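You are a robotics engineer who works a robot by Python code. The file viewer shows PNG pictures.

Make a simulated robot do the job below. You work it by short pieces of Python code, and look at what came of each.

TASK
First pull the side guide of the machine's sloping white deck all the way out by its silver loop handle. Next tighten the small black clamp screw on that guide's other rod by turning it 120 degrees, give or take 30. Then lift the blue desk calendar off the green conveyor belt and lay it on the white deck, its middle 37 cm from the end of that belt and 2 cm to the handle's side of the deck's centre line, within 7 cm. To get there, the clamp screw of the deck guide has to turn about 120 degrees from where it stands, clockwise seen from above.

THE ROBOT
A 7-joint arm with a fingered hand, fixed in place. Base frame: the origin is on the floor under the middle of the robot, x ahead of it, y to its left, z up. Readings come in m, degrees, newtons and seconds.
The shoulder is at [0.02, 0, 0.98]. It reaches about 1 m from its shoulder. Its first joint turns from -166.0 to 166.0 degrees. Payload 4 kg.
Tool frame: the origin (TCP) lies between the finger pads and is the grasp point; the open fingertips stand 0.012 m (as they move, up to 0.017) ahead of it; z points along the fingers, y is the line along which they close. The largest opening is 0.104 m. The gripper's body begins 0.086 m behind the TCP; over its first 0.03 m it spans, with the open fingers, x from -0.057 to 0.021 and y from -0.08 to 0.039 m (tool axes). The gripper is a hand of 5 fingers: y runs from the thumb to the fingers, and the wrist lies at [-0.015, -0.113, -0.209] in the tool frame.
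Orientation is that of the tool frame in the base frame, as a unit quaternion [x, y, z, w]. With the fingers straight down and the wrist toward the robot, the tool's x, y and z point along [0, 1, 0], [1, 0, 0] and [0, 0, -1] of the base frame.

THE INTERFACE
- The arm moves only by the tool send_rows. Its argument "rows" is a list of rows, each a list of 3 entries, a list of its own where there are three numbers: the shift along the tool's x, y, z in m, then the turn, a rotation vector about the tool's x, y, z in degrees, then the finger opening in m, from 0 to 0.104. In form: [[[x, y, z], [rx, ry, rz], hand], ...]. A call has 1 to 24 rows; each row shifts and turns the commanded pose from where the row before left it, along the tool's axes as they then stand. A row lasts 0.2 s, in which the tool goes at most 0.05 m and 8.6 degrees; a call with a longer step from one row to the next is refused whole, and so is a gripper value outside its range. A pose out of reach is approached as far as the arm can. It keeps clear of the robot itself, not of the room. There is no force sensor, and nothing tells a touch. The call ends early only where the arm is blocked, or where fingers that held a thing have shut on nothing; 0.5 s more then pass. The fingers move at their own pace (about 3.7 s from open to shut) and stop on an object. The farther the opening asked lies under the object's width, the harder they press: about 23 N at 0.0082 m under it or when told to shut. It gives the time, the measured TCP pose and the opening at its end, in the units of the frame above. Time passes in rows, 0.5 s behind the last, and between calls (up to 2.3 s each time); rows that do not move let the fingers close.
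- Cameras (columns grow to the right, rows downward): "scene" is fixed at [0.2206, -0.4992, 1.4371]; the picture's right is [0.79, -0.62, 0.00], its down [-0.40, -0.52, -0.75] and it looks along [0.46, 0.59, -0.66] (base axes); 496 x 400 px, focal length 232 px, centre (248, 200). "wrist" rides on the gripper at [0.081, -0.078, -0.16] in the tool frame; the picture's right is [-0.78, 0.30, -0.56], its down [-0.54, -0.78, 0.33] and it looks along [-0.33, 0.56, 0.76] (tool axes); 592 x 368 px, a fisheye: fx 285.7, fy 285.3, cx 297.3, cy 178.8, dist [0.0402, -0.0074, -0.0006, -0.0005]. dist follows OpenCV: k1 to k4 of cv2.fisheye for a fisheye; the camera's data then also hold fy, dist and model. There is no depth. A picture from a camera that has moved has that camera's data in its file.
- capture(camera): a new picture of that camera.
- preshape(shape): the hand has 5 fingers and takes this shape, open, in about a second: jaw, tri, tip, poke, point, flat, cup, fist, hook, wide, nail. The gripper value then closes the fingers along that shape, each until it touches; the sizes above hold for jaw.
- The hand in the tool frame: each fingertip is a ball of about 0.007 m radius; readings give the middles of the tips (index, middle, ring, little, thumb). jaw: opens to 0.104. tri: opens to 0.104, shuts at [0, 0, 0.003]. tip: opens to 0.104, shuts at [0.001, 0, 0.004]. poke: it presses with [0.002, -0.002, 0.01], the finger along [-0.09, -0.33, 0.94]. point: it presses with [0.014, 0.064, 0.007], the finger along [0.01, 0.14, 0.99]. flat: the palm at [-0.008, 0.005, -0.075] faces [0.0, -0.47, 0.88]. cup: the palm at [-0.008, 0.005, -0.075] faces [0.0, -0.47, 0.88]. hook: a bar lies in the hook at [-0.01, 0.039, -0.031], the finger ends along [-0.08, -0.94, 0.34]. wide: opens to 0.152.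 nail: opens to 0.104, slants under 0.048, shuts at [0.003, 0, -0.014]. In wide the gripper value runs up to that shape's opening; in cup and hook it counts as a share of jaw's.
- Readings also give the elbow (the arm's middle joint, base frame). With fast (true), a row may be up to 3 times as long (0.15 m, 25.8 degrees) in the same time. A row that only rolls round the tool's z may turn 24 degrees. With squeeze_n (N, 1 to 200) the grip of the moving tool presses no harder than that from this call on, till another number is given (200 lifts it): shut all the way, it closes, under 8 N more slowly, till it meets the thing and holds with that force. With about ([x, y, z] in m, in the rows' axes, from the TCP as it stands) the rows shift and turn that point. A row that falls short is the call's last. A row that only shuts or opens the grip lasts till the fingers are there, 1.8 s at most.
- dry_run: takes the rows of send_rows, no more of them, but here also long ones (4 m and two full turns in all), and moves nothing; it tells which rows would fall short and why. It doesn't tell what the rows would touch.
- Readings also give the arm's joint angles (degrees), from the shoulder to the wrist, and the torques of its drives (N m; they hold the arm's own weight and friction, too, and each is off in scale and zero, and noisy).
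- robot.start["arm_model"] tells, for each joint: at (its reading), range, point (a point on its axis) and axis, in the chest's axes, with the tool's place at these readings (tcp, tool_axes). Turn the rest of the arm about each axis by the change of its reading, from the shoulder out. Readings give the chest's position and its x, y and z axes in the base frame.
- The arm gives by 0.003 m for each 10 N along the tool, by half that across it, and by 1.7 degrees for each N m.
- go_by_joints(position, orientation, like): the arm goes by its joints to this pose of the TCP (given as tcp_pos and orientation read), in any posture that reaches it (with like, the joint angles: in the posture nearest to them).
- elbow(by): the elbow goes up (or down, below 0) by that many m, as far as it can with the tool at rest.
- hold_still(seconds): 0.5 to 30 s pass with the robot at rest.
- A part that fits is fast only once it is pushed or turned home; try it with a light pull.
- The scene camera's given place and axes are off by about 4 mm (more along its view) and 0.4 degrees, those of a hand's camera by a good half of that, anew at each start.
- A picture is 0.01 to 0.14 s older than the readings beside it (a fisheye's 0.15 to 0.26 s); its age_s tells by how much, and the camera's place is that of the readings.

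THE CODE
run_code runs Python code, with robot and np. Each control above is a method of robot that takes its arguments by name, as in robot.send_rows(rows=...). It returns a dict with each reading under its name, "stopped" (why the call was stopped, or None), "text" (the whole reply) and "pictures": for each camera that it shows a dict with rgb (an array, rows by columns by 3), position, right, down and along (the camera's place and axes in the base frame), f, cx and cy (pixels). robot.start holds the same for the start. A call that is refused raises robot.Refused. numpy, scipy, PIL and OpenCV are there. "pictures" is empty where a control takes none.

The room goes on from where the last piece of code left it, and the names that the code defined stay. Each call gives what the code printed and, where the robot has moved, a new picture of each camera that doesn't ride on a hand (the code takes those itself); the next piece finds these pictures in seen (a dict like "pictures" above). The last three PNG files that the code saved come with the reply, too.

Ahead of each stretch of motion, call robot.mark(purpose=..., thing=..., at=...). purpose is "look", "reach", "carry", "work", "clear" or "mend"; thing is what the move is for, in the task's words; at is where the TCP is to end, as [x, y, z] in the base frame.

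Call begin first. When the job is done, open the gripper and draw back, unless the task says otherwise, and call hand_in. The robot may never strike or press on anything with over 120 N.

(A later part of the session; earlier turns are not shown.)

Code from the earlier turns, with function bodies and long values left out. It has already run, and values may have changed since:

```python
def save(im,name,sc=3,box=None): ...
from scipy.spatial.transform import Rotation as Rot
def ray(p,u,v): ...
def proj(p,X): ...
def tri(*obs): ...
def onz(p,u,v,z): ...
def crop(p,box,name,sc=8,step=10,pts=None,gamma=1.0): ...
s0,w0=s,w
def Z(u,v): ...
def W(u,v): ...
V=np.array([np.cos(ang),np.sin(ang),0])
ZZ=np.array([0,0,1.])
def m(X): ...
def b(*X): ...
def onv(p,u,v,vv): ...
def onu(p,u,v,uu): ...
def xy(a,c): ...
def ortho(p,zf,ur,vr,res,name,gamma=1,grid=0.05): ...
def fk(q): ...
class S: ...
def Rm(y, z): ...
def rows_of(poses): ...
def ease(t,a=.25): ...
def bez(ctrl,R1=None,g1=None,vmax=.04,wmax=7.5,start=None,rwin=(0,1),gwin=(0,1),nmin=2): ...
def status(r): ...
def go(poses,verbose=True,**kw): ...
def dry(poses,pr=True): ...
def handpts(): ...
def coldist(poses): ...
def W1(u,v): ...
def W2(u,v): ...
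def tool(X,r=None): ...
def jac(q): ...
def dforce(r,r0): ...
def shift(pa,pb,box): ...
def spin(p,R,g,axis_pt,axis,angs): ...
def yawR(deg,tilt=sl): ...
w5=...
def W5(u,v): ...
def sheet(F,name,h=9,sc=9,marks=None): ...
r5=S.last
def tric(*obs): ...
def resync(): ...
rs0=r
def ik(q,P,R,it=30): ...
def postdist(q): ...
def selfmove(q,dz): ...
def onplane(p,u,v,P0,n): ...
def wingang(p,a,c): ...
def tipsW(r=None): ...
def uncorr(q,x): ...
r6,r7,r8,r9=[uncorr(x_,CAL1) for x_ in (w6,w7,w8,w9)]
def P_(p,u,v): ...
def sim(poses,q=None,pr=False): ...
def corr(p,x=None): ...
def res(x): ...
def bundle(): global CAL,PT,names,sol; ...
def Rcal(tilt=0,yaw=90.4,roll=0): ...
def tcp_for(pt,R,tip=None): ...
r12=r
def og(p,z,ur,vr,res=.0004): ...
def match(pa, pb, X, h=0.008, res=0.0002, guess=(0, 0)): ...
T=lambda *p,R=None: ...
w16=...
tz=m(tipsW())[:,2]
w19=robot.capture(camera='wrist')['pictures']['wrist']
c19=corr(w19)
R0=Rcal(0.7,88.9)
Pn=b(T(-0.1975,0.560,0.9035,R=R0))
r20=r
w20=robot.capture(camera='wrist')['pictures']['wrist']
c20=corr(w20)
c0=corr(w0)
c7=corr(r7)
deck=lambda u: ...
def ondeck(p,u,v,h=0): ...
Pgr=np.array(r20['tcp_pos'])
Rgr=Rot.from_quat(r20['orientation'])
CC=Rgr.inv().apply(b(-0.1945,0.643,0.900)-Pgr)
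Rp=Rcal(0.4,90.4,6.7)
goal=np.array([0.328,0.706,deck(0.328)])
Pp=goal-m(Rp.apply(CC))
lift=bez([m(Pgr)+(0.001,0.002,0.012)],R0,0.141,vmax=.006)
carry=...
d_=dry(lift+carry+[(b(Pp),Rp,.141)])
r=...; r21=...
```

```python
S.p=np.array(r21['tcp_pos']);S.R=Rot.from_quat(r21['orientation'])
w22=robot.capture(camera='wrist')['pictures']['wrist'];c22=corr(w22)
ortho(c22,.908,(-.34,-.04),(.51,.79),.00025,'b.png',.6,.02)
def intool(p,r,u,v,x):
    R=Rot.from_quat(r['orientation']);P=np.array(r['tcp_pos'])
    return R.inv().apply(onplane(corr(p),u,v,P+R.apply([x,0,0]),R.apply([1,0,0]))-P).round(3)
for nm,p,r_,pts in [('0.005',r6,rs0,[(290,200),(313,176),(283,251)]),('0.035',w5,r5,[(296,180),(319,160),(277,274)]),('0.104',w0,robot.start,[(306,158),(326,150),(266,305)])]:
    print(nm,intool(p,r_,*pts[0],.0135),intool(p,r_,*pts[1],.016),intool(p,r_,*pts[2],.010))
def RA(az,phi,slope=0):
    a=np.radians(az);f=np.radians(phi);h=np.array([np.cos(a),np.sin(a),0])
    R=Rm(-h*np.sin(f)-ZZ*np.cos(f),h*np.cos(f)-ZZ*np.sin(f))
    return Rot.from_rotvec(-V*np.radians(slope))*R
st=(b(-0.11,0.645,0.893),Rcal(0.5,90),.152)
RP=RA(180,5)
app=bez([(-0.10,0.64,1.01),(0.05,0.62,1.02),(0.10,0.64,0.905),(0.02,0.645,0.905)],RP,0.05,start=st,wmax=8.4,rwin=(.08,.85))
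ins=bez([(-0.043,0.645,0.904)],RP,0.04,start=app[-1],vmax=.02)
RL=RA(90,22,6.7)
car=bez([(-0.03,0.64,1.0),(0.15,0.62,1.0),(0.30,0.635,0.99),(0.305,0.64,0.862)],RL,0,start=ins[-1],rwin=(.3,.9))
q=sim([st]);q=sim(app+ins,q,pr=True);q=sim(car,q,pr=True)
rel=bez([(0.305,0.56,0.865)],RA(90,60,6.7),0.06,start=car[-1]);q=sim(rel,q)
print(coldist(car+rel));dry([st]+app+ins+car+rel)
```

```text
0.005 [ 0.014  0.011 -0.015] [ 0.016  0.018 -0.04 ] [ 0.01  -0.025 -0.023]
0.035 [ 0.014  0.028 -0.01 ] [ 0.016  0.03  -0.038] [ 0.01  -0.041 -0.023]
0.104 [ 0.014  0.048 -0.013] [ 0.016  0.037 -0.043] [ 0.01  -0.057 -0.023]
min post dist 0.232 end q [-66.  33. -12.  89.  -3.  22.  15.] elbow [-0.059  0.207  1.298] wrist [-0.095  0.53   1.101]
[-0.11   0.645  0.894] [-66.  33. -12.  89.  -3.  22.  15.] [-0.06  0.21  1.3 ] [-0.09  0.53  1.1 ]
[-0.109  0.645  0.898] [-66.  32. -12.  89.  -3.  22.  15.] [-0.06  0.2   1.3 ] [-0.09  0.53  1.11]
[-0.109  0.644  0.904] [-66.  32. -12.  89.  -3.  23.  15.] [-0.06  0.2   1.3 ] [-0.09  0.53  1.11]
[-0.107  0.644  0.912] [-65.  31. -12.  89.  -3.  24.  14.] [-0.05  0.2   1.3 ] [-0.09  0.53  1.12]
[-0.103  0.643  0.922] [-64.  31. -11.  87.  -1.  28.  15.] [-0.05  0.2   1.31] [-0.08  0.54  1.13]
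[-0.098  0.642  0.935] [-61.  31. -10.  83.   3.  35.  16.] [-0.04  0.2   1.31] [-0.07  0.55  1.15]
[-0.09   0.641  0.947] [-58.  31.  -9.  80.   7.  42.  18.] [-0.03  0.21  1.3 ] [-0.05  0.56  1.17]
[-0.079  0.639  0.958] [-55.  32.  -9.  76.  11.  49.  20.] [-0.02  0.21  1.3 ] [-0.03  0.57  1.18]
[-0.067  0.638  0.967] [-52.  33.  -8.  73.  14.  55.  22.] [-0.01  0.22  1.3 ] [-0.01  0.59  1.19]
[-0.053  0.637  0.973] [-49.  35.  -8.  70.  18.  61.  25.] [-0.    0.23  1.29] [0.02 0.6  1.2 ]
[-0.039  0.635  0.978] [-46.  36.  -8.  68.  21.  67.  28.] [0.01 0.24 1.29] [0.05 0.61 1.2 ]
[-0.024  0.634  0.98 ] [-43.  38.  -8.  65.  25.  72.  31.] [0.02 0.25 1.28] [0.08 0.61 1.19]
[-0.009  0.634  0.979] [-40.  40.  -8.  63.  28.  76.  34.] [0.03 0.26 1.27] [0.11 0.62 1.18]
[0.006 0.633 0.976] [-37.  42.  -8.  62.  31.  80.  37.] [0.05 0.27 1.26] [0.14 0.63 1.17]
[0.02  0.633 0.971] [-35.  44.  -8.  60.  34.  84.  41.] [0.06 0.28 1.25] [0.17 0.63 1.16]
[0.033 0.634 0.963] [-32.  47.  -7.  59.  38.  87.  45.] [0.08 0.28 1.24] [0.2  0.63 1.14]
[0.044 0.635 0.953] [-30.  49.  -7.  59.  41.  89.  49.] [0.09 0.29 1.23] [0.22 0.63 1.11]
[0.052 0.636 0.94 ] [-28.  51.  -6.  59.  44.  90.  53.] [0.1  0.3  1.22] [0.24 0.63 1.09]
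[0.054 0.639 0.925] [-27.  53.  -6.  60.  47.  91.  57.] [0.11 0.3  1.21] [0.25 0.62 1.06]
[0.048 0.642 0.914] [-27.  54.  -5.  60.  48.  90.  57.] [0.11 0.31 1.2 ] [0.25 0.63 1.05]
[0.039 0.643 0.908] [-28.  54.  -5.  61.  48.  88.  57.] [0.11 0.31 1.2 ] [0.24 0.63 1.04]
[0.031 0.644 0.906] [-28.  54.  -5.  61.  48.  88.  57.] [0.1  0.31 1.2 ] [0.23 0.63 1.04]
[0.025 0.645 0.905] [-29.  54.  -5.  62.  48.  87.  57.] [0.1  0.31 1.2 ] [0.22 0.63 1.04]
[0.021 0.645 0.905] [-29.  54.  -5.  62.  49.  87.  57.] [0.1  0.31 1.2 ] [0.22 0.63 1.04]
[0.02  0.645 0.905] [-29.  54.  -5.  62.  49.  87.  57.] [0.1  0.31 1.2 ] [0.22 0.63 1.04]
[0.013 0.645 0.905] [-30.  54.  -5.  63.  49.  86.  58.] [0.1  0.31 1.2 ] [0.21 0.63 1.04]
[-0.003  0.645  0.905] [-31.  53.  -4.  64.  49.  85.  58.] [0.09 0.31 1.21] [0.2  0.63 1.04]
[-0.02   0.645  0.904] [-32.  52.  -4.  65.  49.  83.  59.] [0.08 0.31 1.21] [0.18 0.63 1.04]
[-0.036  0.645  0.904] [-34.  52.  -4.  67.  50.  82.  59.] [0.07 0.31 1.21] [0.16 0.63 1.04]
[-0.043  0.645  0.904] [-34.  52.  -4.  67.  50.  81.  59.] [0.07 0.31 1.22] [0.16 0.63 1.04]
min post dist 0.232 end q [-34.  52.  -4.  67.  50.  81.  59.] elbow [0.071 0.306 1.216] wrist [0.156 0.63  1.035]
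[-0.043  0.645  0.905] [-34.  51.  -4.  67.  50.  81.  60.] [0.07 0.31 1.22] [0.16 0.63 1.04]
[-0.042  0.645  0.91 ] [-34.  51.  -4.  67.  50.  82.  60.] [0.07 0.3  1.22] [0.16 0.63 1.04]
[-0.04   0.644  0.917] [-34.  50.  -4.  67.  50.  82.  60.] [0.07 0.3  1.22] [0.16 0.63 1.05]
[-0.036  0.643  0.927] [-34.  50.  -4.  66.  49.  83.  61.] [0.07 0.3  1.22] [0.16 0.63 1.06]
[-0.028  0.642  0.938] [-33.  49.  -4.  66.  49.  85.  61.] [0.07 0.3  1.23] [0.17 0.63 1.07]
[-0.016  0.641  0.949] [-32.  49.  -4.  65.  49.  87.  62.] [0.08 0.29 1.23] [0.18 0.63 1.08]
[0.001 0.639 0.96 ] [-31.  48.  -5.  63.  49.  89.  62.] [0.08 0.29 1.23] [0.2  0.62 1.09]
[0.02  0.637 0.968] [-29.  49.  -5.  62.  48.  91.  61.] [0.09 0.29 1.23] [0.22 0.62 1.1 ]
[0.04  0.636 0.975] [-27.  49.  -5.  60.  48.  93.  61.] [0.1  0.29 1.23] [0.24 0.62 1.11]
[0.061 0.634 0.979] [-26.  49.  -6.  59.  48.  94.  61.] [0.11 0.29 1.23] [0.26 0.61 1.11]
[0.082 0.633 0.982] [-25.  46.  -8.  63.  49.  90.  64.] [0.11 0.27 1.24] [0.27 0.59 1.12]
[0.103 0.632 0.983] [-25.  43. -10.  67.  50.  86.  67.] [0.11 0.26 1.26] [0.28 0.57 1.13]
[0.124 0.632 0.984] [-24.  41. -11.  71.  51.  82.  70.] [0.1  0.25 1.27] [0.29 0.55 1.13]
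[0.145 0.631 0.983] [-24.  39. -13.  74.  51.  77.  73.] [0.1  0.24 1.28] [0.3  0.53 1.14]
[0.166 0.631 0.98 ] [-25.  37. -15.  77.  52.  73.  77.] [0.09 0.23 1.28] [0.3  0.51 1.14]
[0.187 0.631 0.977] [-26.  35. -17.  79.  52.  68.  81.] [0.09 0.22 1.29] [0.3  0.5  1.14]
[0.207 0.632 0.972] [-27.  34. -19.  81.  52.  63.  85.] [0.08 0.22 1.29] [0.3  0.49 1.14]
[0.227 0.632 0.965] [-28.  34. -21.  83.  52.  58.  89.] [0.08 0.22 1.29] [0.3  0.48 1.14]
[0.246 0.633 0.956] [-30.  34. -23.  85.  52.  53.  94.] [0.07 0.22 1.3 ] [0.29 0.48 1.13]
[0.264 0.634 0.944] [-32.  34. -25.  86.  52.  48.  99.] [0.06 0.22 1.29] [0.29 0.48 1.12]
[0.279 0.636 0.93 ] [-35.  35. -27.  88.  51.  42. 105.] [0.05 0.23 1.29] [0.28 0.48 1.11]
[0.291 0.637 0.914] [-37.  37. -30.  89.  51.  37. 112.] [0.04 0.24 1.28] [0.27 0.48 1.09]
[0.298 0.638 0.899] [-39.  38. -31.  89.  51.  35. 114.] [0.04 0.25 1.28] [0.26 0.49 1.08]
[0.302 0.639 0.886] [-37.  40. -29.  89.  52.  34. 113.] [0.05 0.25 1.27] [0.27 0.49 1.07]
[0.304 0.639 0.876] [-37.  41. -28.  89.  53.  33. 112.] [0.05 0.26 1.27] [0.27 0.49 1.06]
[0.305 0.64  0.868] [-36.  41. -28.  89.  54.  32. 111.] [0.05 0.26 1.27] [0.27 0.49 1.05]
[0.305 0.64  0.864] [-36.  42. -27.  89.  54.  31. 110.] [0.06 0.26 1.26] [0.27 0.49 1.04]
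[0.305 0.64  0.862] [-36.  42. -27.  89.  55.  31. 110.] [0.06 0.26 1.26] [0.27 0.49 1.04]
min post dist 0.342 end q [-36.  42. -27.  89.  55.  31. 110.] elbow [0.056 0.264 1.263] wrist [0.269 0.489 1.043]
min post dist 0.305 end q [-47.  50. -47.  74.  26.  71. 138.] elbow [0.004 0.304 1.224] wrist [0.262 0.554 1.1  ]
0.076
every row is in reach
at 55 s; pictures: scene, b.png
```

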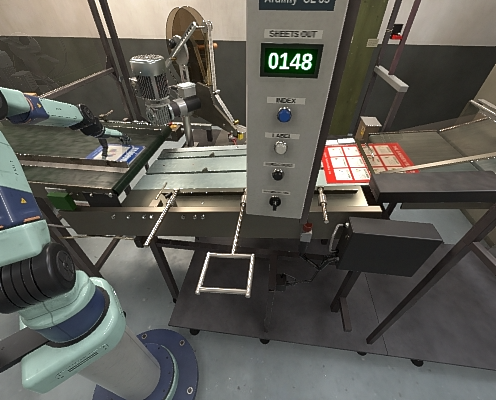

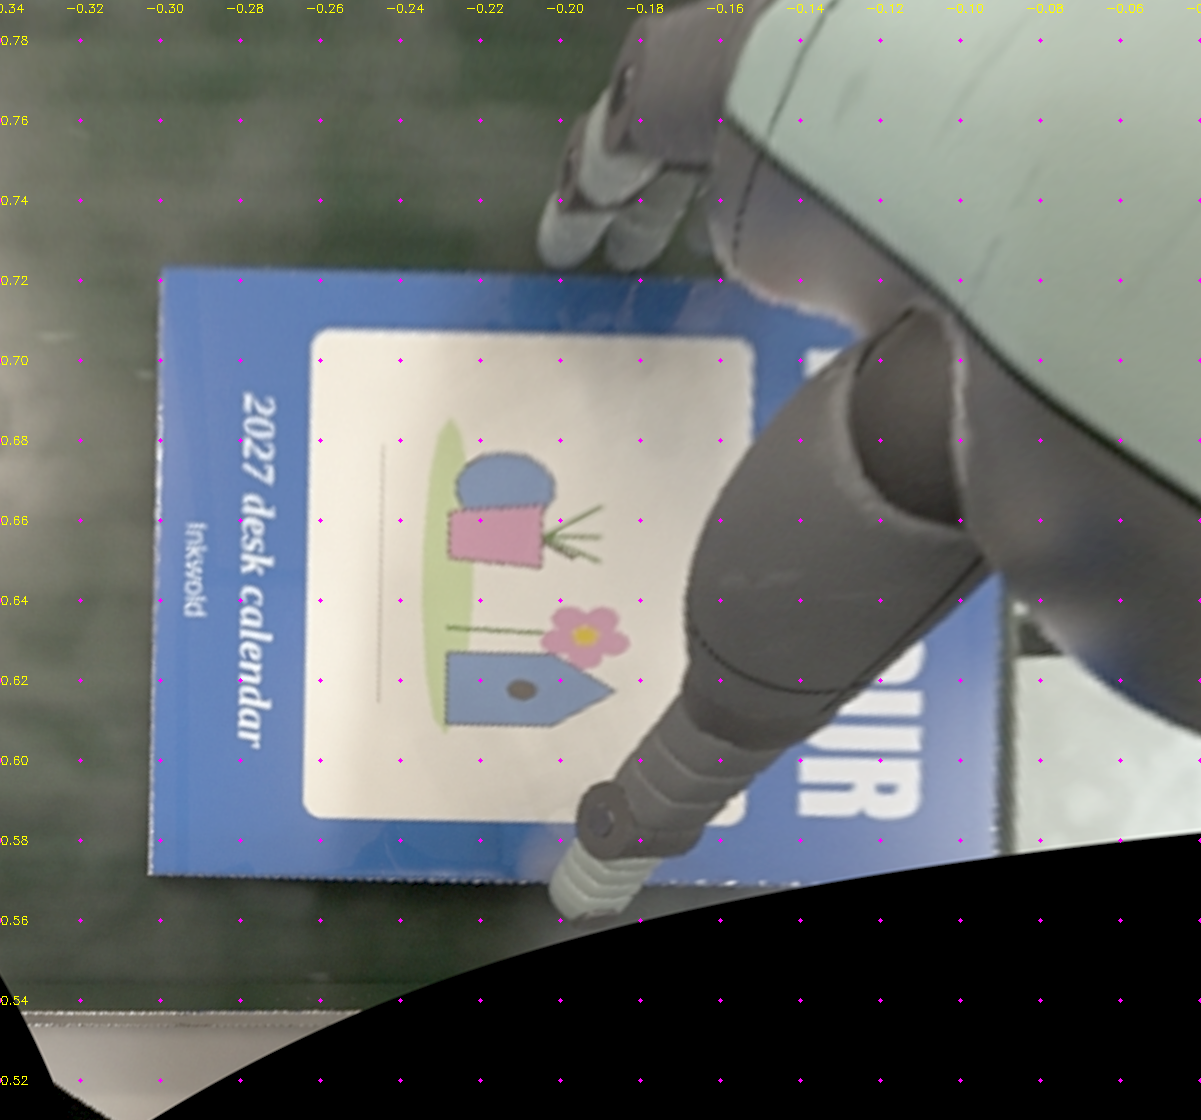

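```python
R0=Rcal(0.7,89.0);R1=Rcal(0.7,90.4)
robot.mark(purpose='mend',thing='blue desk calendar, taken by its edges again after it slipped out',at=b(-0.198,0.645,0.893).tolist())
p0=[(b(-0.198,0.646,0.906),R0,0.152)]
p1=bez([(-0.198,0.645,0.900),(-0.198,0.645,0.887)],R0,0.152,vmax=.008,start=p0[-1])
r=go(p0+p1+[(p1[-1][0],R0,0.143)],squeeze_n=16);print(m(tipsW()),dforce(r,r12).round(1))
if not r['stopped'] and r['finger_gap']>0.147:
    robot.mark(purpose='work',thing='blue desk calendar, slid until its end overhangs the belt',at=b(-0.111,0.645,0.893).tolist())
    r=go(bez([(-0.111,0.645,0.887)],R1,0.143,vmax=.014));print(m(tipsW()),dforce(r,r12).round(1))
r23=r
w23=robot.capture(camera='wrist')['pictures']['wrist'];c23=corr(w23);s23=robot.capture(camera='scene')['pictures']['scene']
crop(c23,(0,0,592,368),'a.png',2.5,50,pts=tipsW())
ortho(c23,.908,(-.30,.02),(.51,.79),.00025,'b.png',.6,.02);crop(corr(s23),(80,110,180,190),'c.png',12,10,gamma=.7,pts=tipsW())
```

```text
t 57.3 stop None tcp(m) [-0.1973  0.6454  0.8929] err mm [0.7 0.4 5.9] rot [0.38 0.13 0.01] gap 0.1516
[[-0.202   0.7282  0.9086]
 [-0.1847  0.7286  0.9052]
 [-0.1674  0.7267  0.9094]
 [-0.1524  0.7141  0.9238]
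 [-0.1985  0.5619  0.9073]] [ 0.6 -0.2 -7. ]
t 59.5 stop None tcp(m) [-0.1138  0.6453  0.8935] err mm [-2.8  0.3  6.5] rot [0.28 0.17 0.17] gap 0.1515
[[-0.1226  0.7289  0.9089]
 [-0.1038  0.7289  0.9067]
 [-0.0886  0.7277  0.9086]
 [-0.0704  0.7149  0.9245]
 [-0.1156  0.5613  0.9078]] [ 5.7 -1.1 -6.7]
at 60 s; pictures: scene, a.png, b.png, c.png
```

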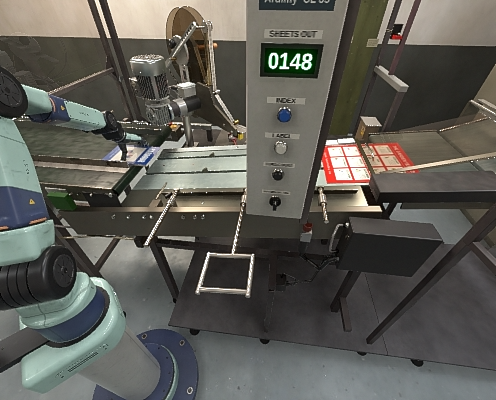

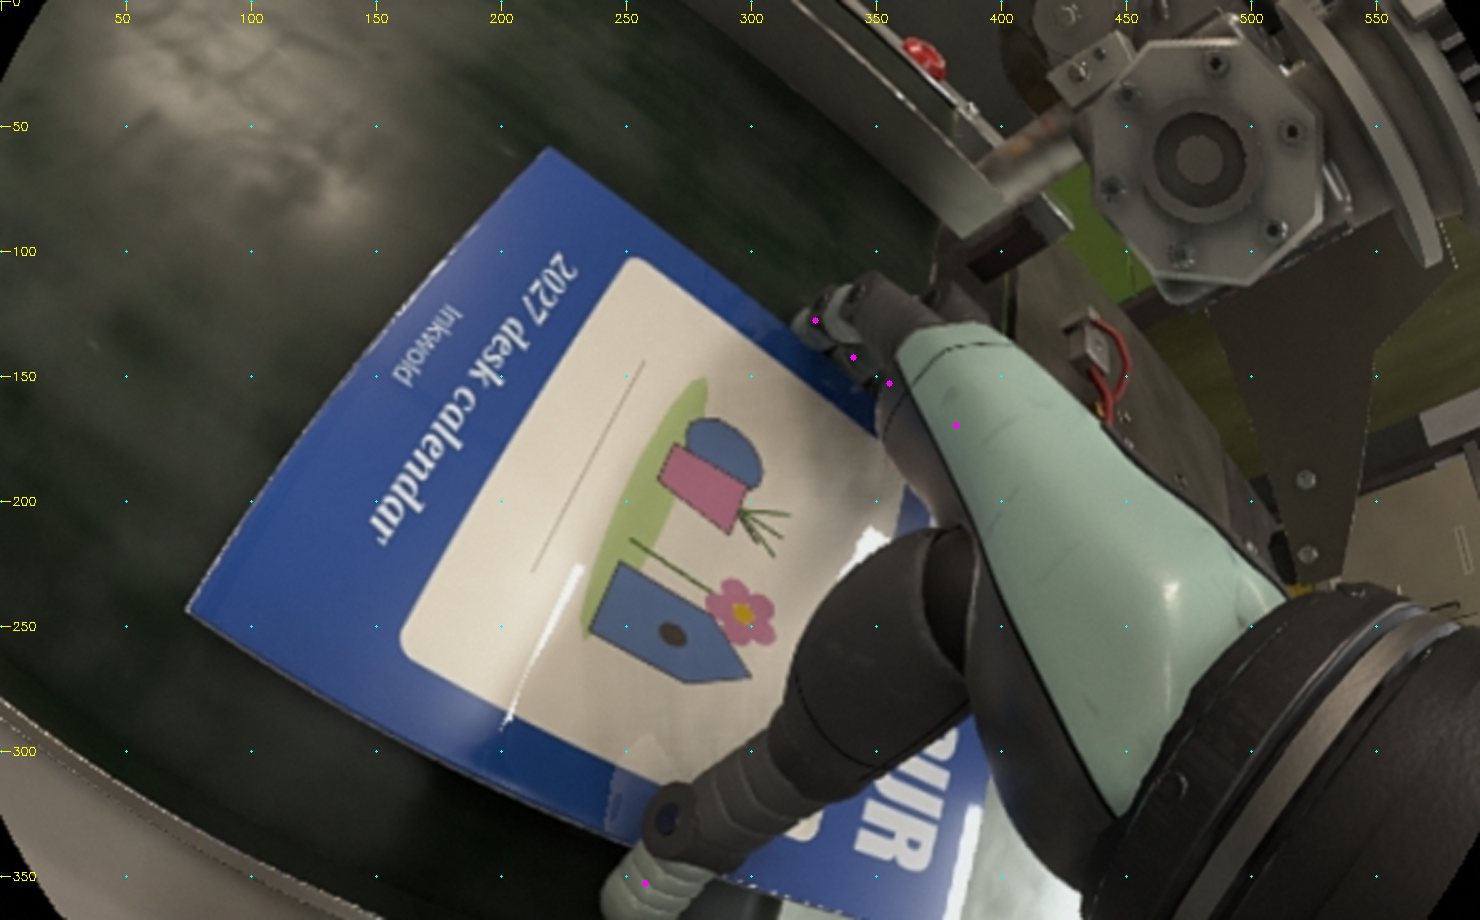

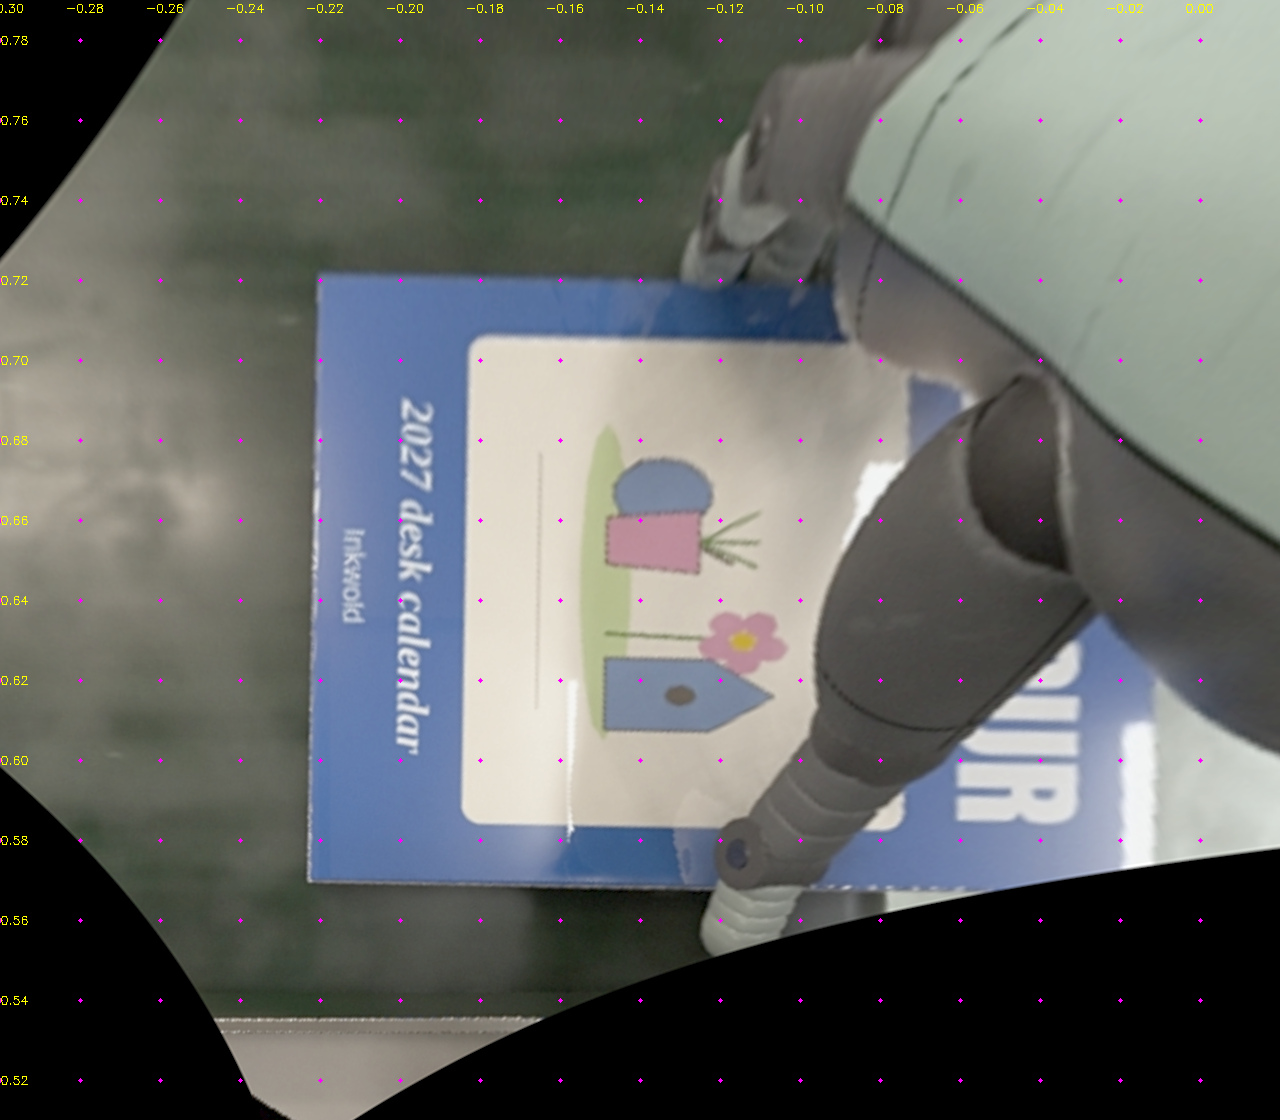

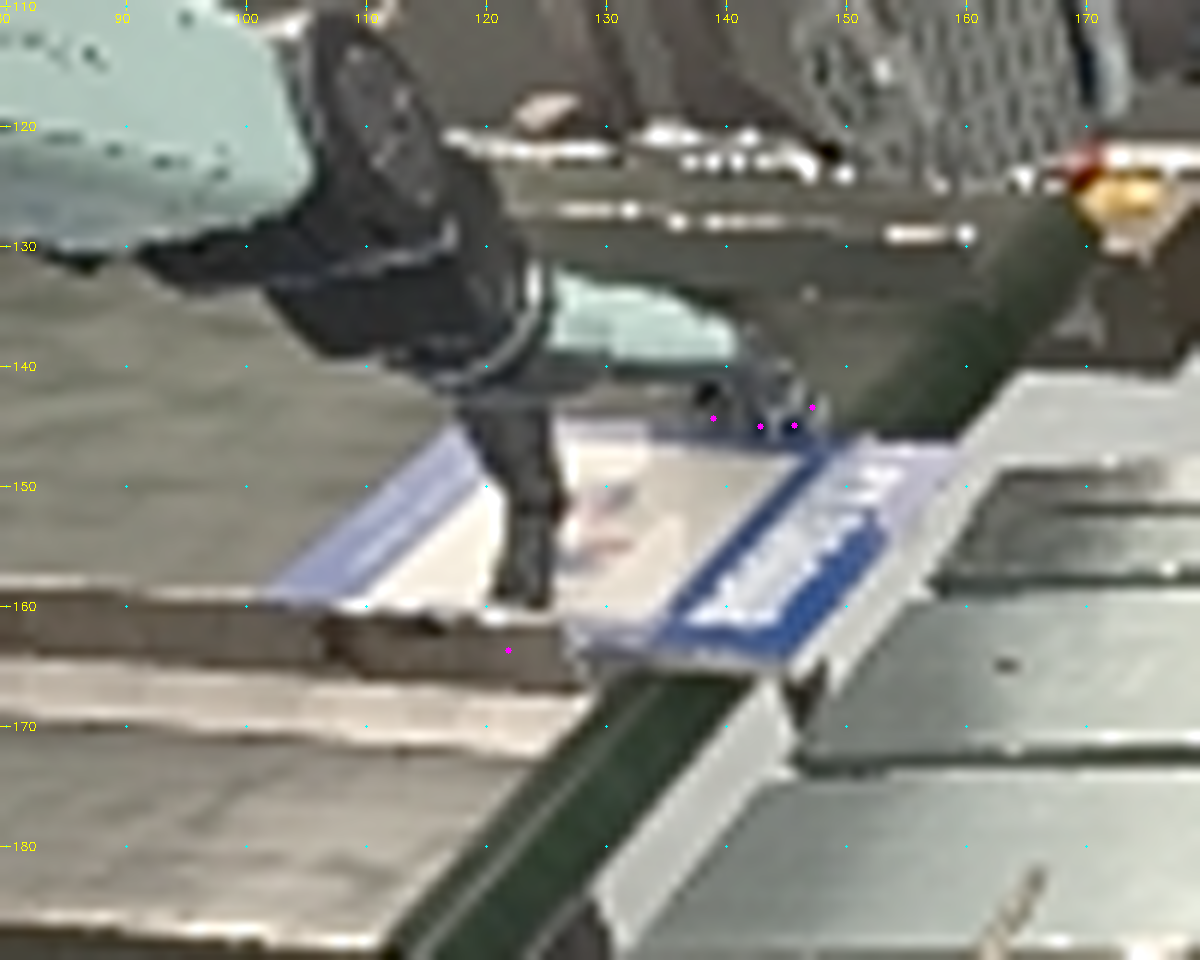

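```python
def handmodel(g):
    # spheres (x,y,z,r) in the tool frame
    gs=[0,.035,.104,.152];I=lambda a:np.interp(g,gs,a)
    tip=np.array([I([.007,.025,.059,.083]),I([.004,.004,.004,-.014])]);dip=np.array([I([.013,.028,.05,.071]),I([-.014,-.012,-.013,-.027])]);pip=np.array([I([.021,.031,.039,.053]),I([-.039,-.038,-.041,-.049])]);mcp=np.array([.022,-.08])
    P=[]
    for x,dz in ((.006,0),(-.011,0),(-.028,-.004),(-.044,-.016)):
        for k,(a,rr) in enumerate(((tip,.0075),(dip,.008),(pip,.009),(mcp,.014))): P.append((x,a[0],a[1]+dz*(1-k/4),rr))
    P+=[(0,-I([.008,.025,.06,.084]),I([.003,.003,.002,-.015]),.008),(0,-I([.023,.041,.057,.07]),I([-.022,-.022,-.023,-.036]),.01),(0,-.05,-.065,.016),(0,-.05,-.1,.03),(-.015,-.065,-.145,.045),(-.015,-.113,-.209,.06),(.081,-.078,-.16,.03)]
    return np.array(P)
def boxd(X,lo,hi): return np.linalg.norm(np.maximum(0,np.maximum(np.array(lo)-X,X-np.array(hi))),axis=1)
OBS={'cal':((-.222,.568,.9),(-.005,.72,.908)),'belt':((-1,.4,.858),(-.066,.95,.9)),'rail':((-1,.538,.9),(-.078,.543,.934)),'motor':((-.13,.785,.96),(0.0,1.1,1.3)),'label':((.15,.845,.9),(.45,1.1,1.4)),'col':((.447,.235,.96),(.62,.46,2))}
def clear(poses,lag=0,keys=None,pr=True):
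    gs=[S.g]*lag+[p[2] for p in poses]
    for i,(P,R,g) in enumerate(poses):
        d={}
        for g_ in (g,gs[i]):
            H=handmodel(g_);X=m(P+R.apply(H[:,:3]))
            for k in (keys or OBS): d[k]=min(d.get(k,9),(boxd(X,*OBS[k])-H[:,3]).min())
            d['deck']=min(d.get('deck',9),((X[:,2]-deck(X[:,0]))*.993-H[:,3]).min())
            Xs=X.copy();Xs[:,2]-=deck(X[:,0]);d['guide']=min(d.get('guide',9),(boxd(Xs,(.06,.483,0),(.85,.492,.035))-H[:,3]).min())
        if pr: print(m(P).round(3),round(g,3),{k:int(round(v*1000)) for k,v in d.items()})
RP=RA(179.2,2)
rel0=[(b(-0.113,0.645,0.888),R1,0.152),(b(-0.114,0.645,0.891),R1,0.152)]
app=bez([(-0.112,0.645,0.98),(0.0,0.635,1.0),(0.075,0.645,0.903),(0.018,0.647,0.903)],RP,0.04,start=rel0[-1],wmax=8.5,rwin=(.05,.92),gwin=(.04,.95))
print(len(app));clear(app,lag=3);sim(app);dry(rel0+app)
```

```text
22
[-0.114  0.645  0.892] 0.152 {'cal': -5, 'belt': -5, 'rail': 10, 'motor': 60, 'label': 242, 'col': 490, 'deck': 111, 'guide': 198}
[-0.114  0.645  0.896] 0.152 {'cal': -5, 'belt': -1, 'rail': 10, 'motor': 58, 'label': 242, 'col': 489, 'deck': 115, 'guide': 200}
[-0.113  0.645  0.903] 0.151 {'cal': -2, 'belt': 5, 'rail': 10, 'motor': 56, 'label': 242, 'col': 489, 'deck': 121, 'guide': 202}
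[-0.111  0.645  0.911] 0.146 {'cal': 5, 'belt': 12, 'rail': 11, 'motor': 56, 'label': 235, 'col': 483, 'deck': 125, 'guide': 210}
[-0.107  0.645  0.922] 0.14 {'cal': 6, 'belt': 14, 'rail': 16, 'motor': 58, 'label': 227, 'col': 474, 'deck': 127, 'guide': 219}
[-0.1    0.644  0.934] 0.133 {'cal': 8, 'belt': 16, 'rail': 31, 'motor': 57, 'label': 218, 'col': 459, 'deck': 126, 'guide': 228}
[-0.09   0.643  0.945] 0.125 {'cal': 9, 'belt': 18, 'rail': 44, 'motor': 61, 'label': 212, 'col': 440, 'deck': 125, 'guide': 233}
[-0.079  0.643  0.953] 0.118 {'cal': 8, 'belt': 22, 'rail': 56, 'motor': 68, 'label': 208, 'col': 419, 'deck': 122, 'guide': 223}
[-0.066  0.642  0.958] 0.11 {'cal': 5, 'belt': 24, 'rail': 66, 'motor': 76, 'label': 208, 'col': 396, 'deck': 118, 'guide': 207}
[-0.052  0.642  0.961] 0.103 {'cal': 2, 'belt': 30, 'rail': 73, 'motor': 72, 'label': 193, 'col': 371, 'deck': 112, 'guide': 191}
[-0.038  0.642  0.961] 0.095 {'cal': -1, 'belt': 40, 'rail': 83, 'motor': 58, 'label': 174, 'col': 347, 'deck': 106, 'guide': 177}
[-0.024  0.641  0.96 ] 0.088 {'cal': -1, 'belt': 50, 'rail': 92, 'motor': 51, 'label': 154, 'col': 322, 'deck': 98, 'guide': 163}
[-0.01   0.641  0.956] 0.08 {'cal': 1, 'belt': 60, 'rail': 101, 'motor': 61, 'label': 126, 'col': 299, 'deck': 91, 'guide': 151}
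[0.003 0.642 0.951] 0.073 {'cal': 8, 'belt': 70, 'rail': 111, 'motor': 82, 'label': 103, 'col': 276, 'deck': 85, 'guide': 139}
[0.015 0.642 0.943] 0.066 {'cal': 17, 'belt': 78, 'rail': 120, 'motor': 108, 'label': 90, 'col': 254, 'deck': 79, 'guide': 128}
[0.026 0.643 0.934] 0.058 {'cal': 25, 'belt': 86, 'rail': 129, 'motor': 134, 'label': 86, 'col': 234, 'deck': 73, 'guide': 119}
[0.034 0.644 0.923] 0.051 {'cal': 32, 'belt': 92, 'rail': 133, 'motor': 139, 'label': 87, 'col': 217, 'deck': 66, 'guide': 112}
[0.035 0.645 0.911] 0.045 {'cal': 34, 'belt': 91, 'rail': 131, 'motor': 136, 'label': 90, 'col': 208, 'deck': 61, 'guide': 105}
[0.029 0.646 0.905] 0.04 {'cal': 31, 'belt': 85, 'rail': 126, 'motor': 134, 'label': 90, 'col': 212, 'deck': 58, 'guide': 103}
[0.023 0.647 0.903] 0.04 {'cal': 25, 'belt': 78, 'rail': 122, 'motor': 134, 'label': 89, 'col': 217, 'deck': 58, 'guide': 103}
[0.019 0.647 0.903] 0.04 {'cal': 22, 'belt': 75, 'rail': 119, 'motor': 133, 'label': 89, 'col': 220, 'deck': 59, 'guide': 103}
[0.018 0.647 0.903] 0.04 {'cal': 21, 'belt': 73, 'rail': 118, 'motor': 134, 'label': 89, 'col': 221, 'deck': 59, 'guide': 103}
min post dist 0.232 end q [-27.  55.  -2.  62.  49.  86.  58.] elbow [0.11  0.311 1.197] wrist [0.223 0.629 1.024]
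every row is in reach
at 60 s; pictures: scene
```

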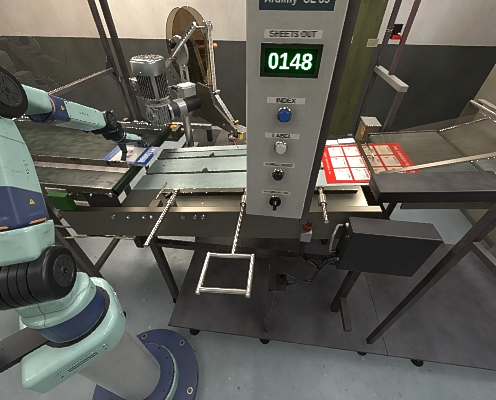

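```python
app=bez([(-0.112,0.642,1.02),(0.015,0.625,1.035),(0.08,0.645,0.903),(0.014,0.647,0.903)],RP,0.04,start=rel0[-1],wmax=8.55,rwin=(.07,.93),gwin=(.04,.95))
print(len(app),np.linalg.norm([r_[1] for r_ in rows_of(rel0+app)],axis=1).max());clear(app,lag=3,keys=['cal','motor']);sim(app);d_=dry(rel0+app)
def minclear(poses,key,lag=3):
    gs=[S.g]*lag+[p[2] for p in poses];o=[]
    for i,(P,R,g) in enumerate(poses):
        o.append(min((boxd(m(P+R.apply(H[:,:3])),*OBS[key])-H[:,3]).min() for H in (handmodel(g),handmodel(gs[i]))))
    return np.array(o)
if 'every row' in d_['text'] and minclear(app,'cal')[4:].min()>0.012 and minclear(app,'motor').min()>0.035:
    robot.mark(purpose='reach',thing='overhanging end of the blue desk calendar',at=b(-0.045,0.648,0.903).tolist())
    r=go(rel0+app,squeeze_n=200);print(r['text'],m(tipsW()));r24=r
    w24=robot.capture(camera='wrist')['pictures']['wrist'];c24=corr(w24);s24=robot.capture(camera='scene')['pictures']['scene']
    crop(c24,(0,0,592,368),'a.png',2.5,50,pts=tipsW())
    ortho(c24,.908,(-.30,.02),(.51,.79),.00025,'b.png',.6,.02);crop(corr(s24),(90,90,230,210),'c.png',9,10,gamma=.7,pts=tipsW())
```

```text
22 8.4537526785446
[-0.114  0.645  0.893] 0.152 {'cal': -5, 'motor': 60, 'deck': 111, 'guide': 198}
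[-0.114  0.645  0.897] 0.152 {'cal': -5, 'motor': 58, 'deck': 116, 'guide': 200}
[-0.113  0.645  0.905] 0.151 {'cal': 0, 'motor': 56, 'deck': 123, 'guide': 203}
[-0.112  0.644  0.916] 0.146 {'cal': 11, 'motor': 53, 'deck': 133, 'guide': 210}
[-0.109  0.644  0.929] 0.14 {'cal': 16, 'motor': 55, 'deck': 137, 'guide': 221}
[-0.103  0.643  0.945] 0.133 {'cal': 21, 'motor': 54, 'deck': 140, 'guide': 233}
[-0.094  0.641  0.959] 0.125 {'cal': 26, 'motor': 58, 'deck': 142, 'guide': 242}
[-0.082  0.64   0.972] 0.118 {'cal': 29, 'motor': 65, 'deck': 144, 'guide': 234}
[-0.068  0.639  0.981] 0.11 {'cal': 30, 'motor': 73, 'deck': 143, 'guide': 219}
[-0.052  0.638  0.986] 0.103 {'cal': 29, 'motor': 80, 'deck': 139, 'guide': 203}
[-0.035  0.637  0.987] 0.095 {'cal': 26, 'motor': 66, 'deck': 132, 'guide': 188}
[-0.018  0.637  0.984] 0.088 {'cal': 22, 'motor': 58, 'deck': 123, 'guide': 173}
[-0.002  0.637  0.978] 0.08 {'cal': 20, 'motor': 67, 'deck': 113, 'guide': 158}
[0.012 0.638 0.969] 0.073 {'cal': 23, 'motor': 88, 'deck': 102, 'guide': 144}
[0.024 0.639 0.957] 0.066 {'cal': 28, 'motor': 113, 'deck': 92, 'guide': 132}
[0.033 0.64  0.942] 0.058 {'cal': 33, 'motor': 138, 'deck': 80, 'guide': 121}
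[0.038 0.643 0.927] 0.051 {'cal': 35, 'motor': 141, 'deck': 69, 'guide': 113}
[0.035 0.645 0.913] 0.045 {'cal': 34, 'motor': 137, 'deck': 62, 'guide': 107}
[0.028 0.646 0.906] 0.04 {'cal': 29, 'motor': 134, 'deck': 59, 'guide': 103}
[0.02  0.647 0.903] 0.04 {'cal': 23, 'motor': 133, 'deck': 58, 'guide': 103}
[0.016 0.647 0.903] 0.04 {'cal': 20, 'motor': 133, 'deck': 59, 'guide': 103}
[0.014 0.647 0.903] 0.04 {'cal': 19, 'motor': 133, 'deck': 60, 'guide': 103}
min post dist 0.232 end q [-28.  55.  -2.  63.  50.  86.  57.] elbow [0.106 0.311 1.198] wrist [0.219 0.629 1.024]
every row is in reach
t 64.8 stop None tcp(m) [0.0127 0.6472 0.903 ] err mm [-1.3  0.2  0. ] rot [-0.06 -0.26 -0.13] gap 0.0404
t: 64.8
tcp_pos: [0.4666, 0.4487, 0.903]
orientation: [0.666, 0.273, -0.262, -0.643]
finger_gap: 0.0404
shape: wide
fingertips: [[0.0062, 0.0271, 0.0049], [-0.0109, 0.0268, 0.0047], [-0.0292, 0.0273, -0.0003], [-0.0424, 0.0296, -0.0121], [-0.0003, -0.0282, 0.0028]]
joint angles: [-27.7, 54.9, -2.2, 62.4, 49.5, 86.2, 57.4]
joint torques: [-0.57, -18.97, -0.22, -5.86, 0.66, 0.35, -0.1]
elbow: [0.2954, 0.1444, 1.1966]
joints allow a turn about the tool's z of: [40.0, -200.0]
chest position: [0.0, 0.0, 0.9797]
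chest axes: [[1.0, 0.0, 0.0], [0.0, 1.0, 0.0], [0.0, 0.0, 1.0]] [[0.0088 0.6535 0.8758]
 [0.0088 0.6364 0.876 ]
 [0.0137 0.6181 0.8757]
 [0.0254 0.6048 0.8738]
 [0.0088 0.6469 0.9311]]
at 65 s; pictures: scene, a.png, b.png, c.png
```

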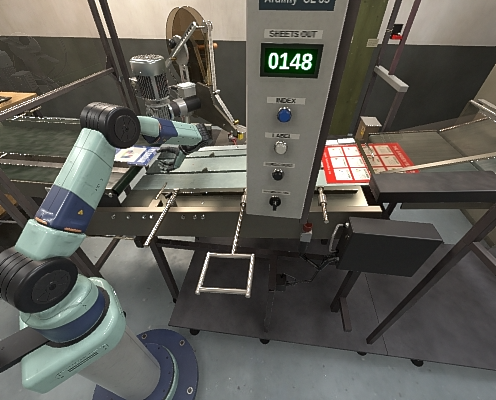

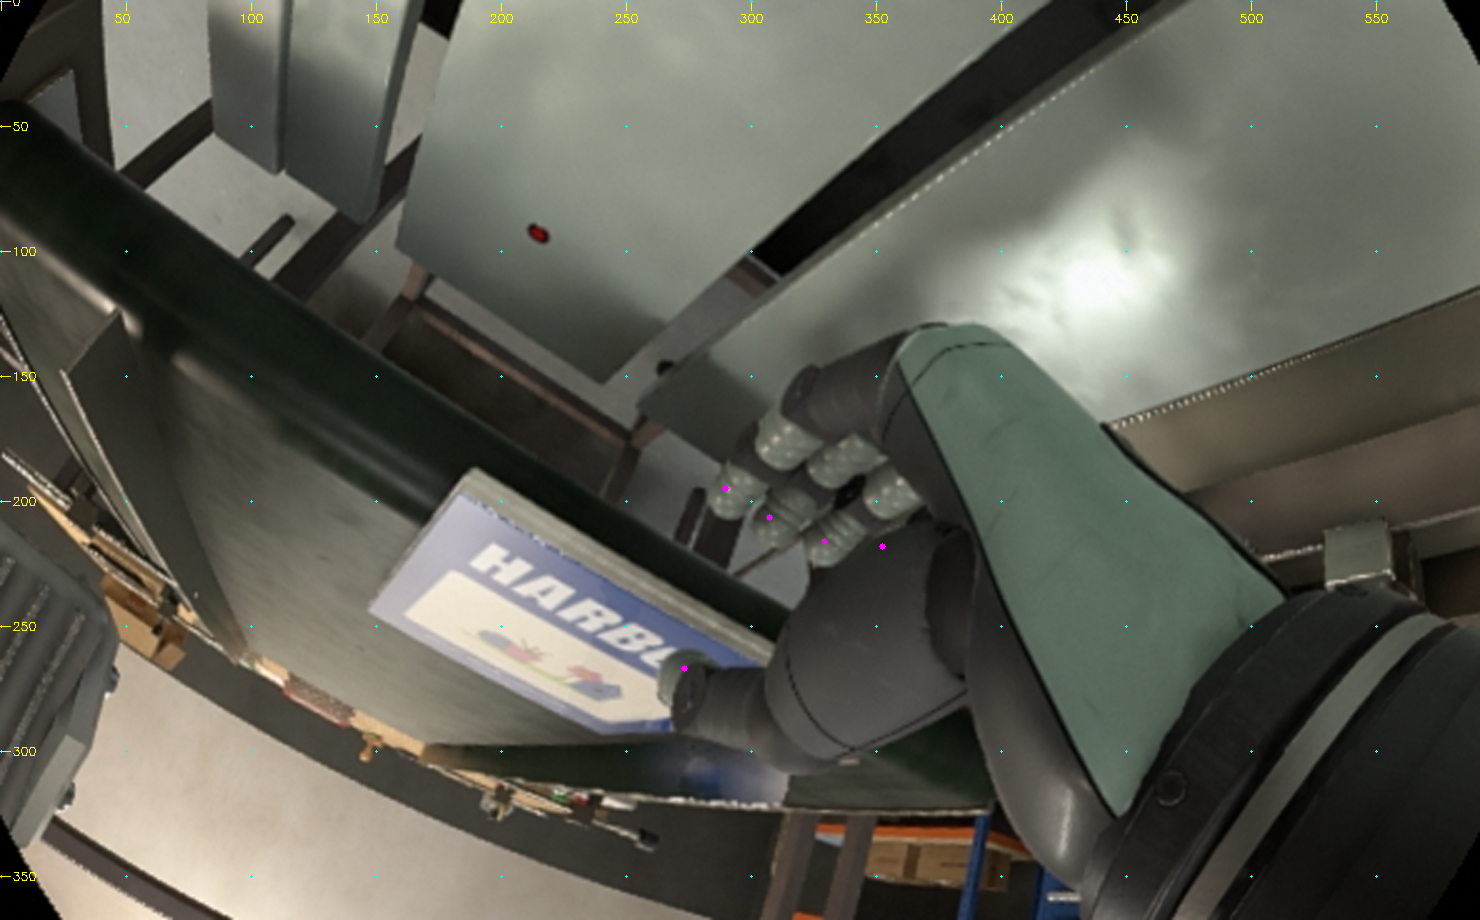

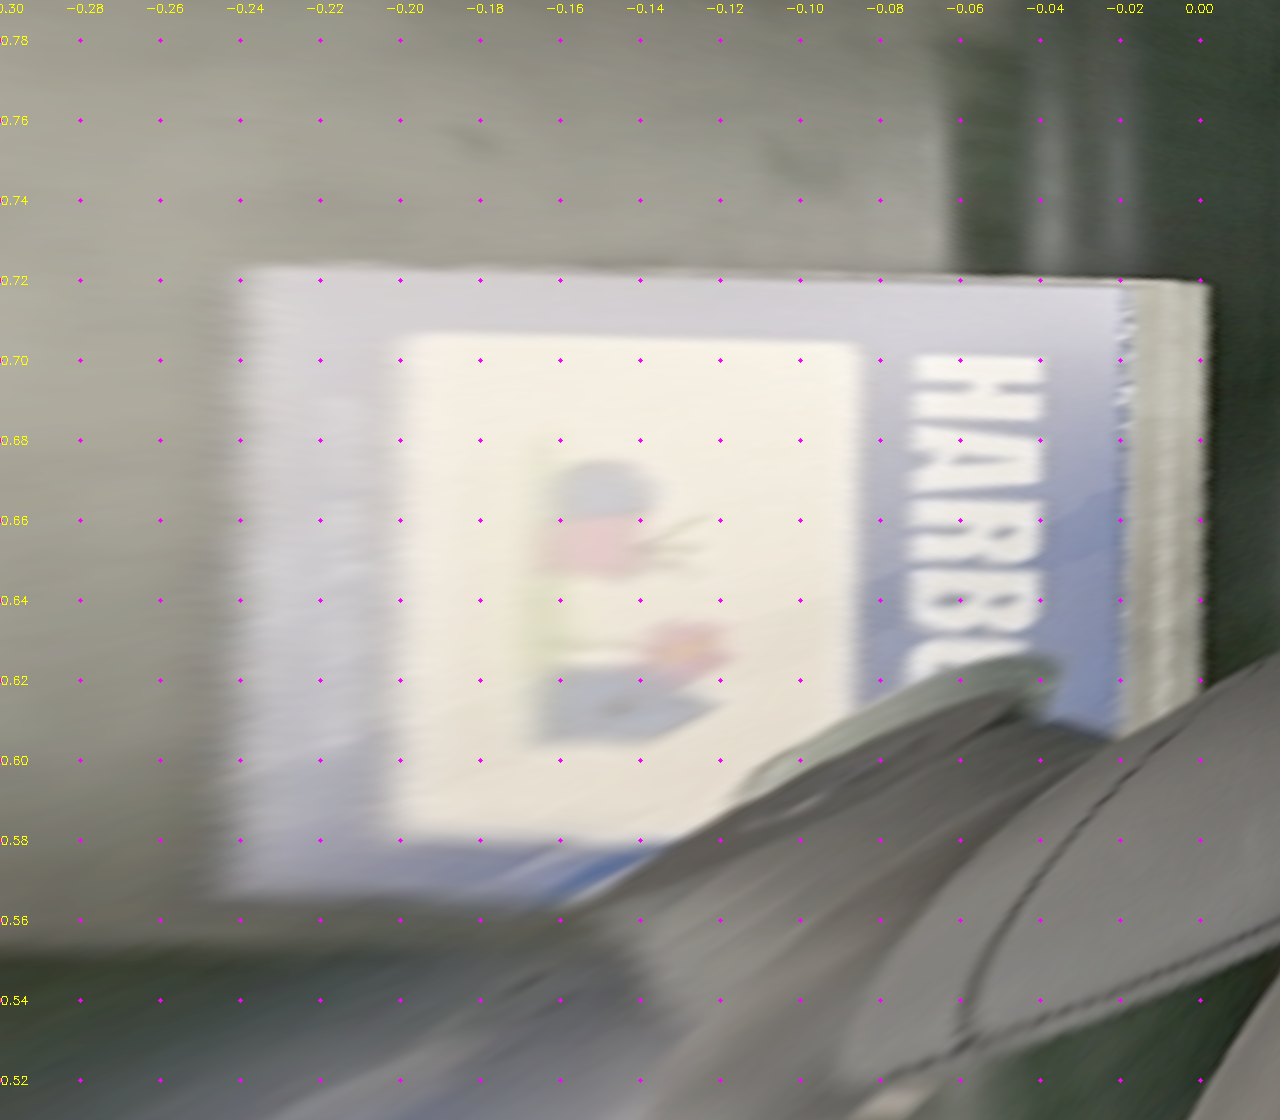

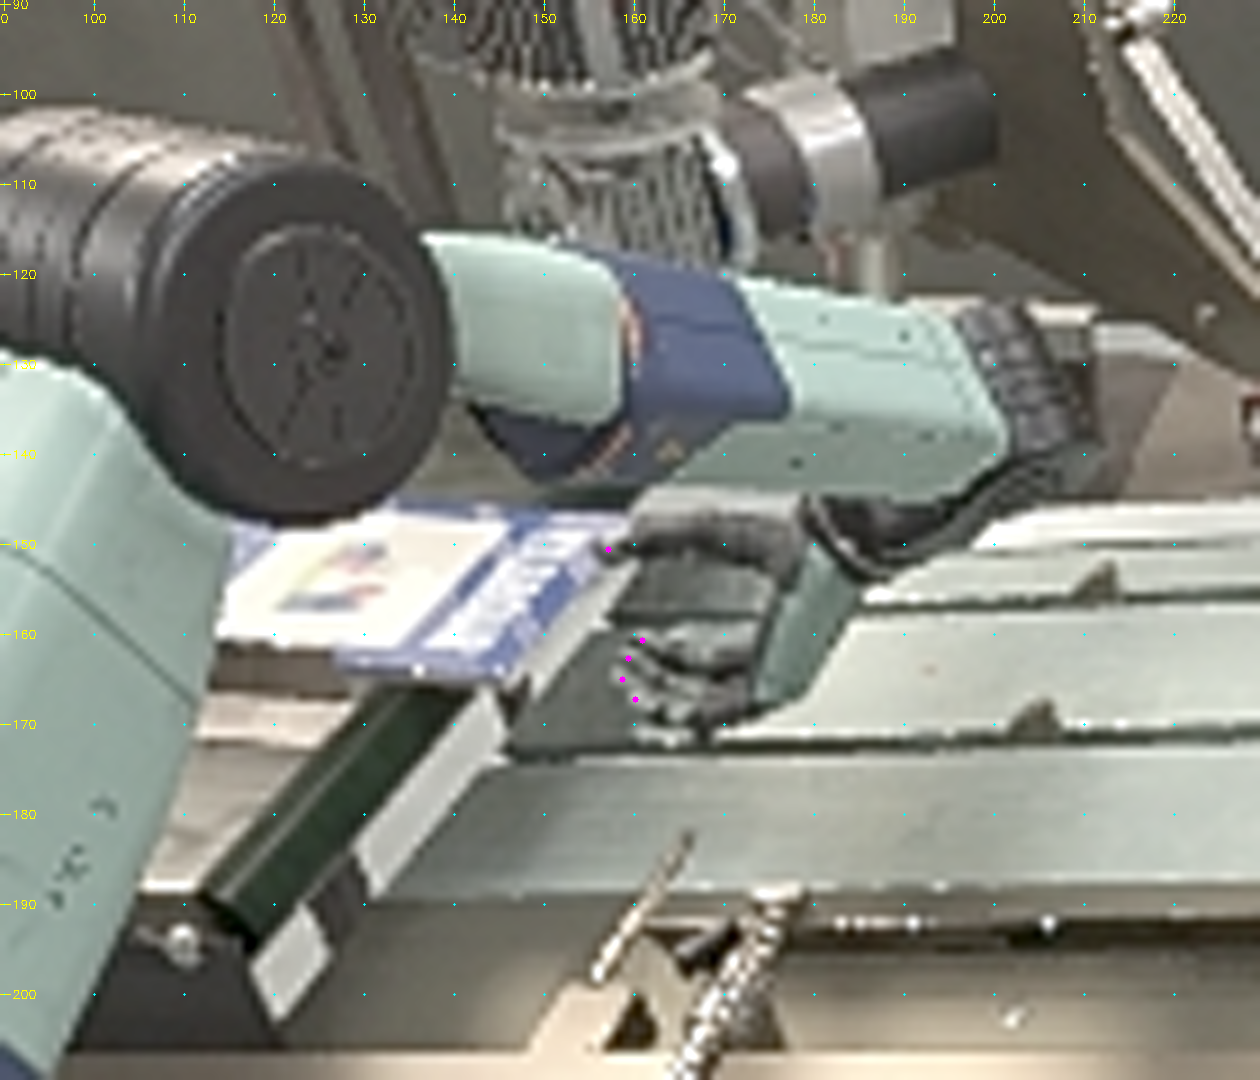

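```python
print(m(onu(c24,465/2.5,483/2.5,-0.0105)),m(onu(c24,474/2.5,466/2.5,-0.0105)))
ins=bez([(-0.046,0.647,0.9065)],RP,0.026,vmax=.018)
r=go(ins+[(ins[-1][0],RP,0.0)]);print(r['text'],m(tipsW()));r25=r
w25=robot.capture(camera='wrist')['pictures']['wrist'];c25=corr(w25);s25=robot.capture(camera='scene')['pictures']['scene']
crop(c25,(0,0,592,368),'a.png',2.5,50,pts=tipsW());crop(corr(s25),(90,110,210,200),'c.png',10,10,gamma=.7,pts=tipsW())
```

```text
[-0.0105  0.7181  0.9083] [-0.0105  0.7183  0.9025]
t 67.9 stop None tcp(m) [-0.0453  0.6481  0.9057] err mm [ 0.7  1.1 -0.8] rot [ 0.03 -0.25 -0.34] gap 0.0039
t: 67.9
tcp_pos: [0.4262, 0.4903, 0.9057]
orientation: [0.665, 0.274, -0.261, -0.644]
finger_gap: 0.0039
shape: wide
fingertips: [[0.008, 0.0072, 0.0034], [-0.0112, 0.0079, 0.0038], [-0.0278, 0.0083, 0.0003], [-0.0424, 0.0076, -0.0116], [0.0017, -0.0091, 0.0025]]
joint angles: [-32.1, 52.4, -0.6, 66.9, 50.7, 80.9, 59.2]
joint torques: [-0.37, -18.07, -0.34, -6.09, 0.77, 0.42, 0.01]
elbow: [0.2774, 0.1599, 1.212]
joints allow a turn about the tool's z of: [50.0, -210.0]
chest position: [0.0, 0.0, 0.9797]
chest axes: [[1.0, 0.0, 0.0], [0.0, 1.0, 0.0], [0.0, 0.0, 1.0]] [[-0.0484  0.6561  0.8984]
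 [-0.049   0.6369  0.8976]
 [-0.0456  0.6203  0.8972]
 [-0.0339  0.6056  0.8983]
 [-0.0481  0.6497  0.9147]]
at 68 s; pictures: scene, a.png, c.png
```

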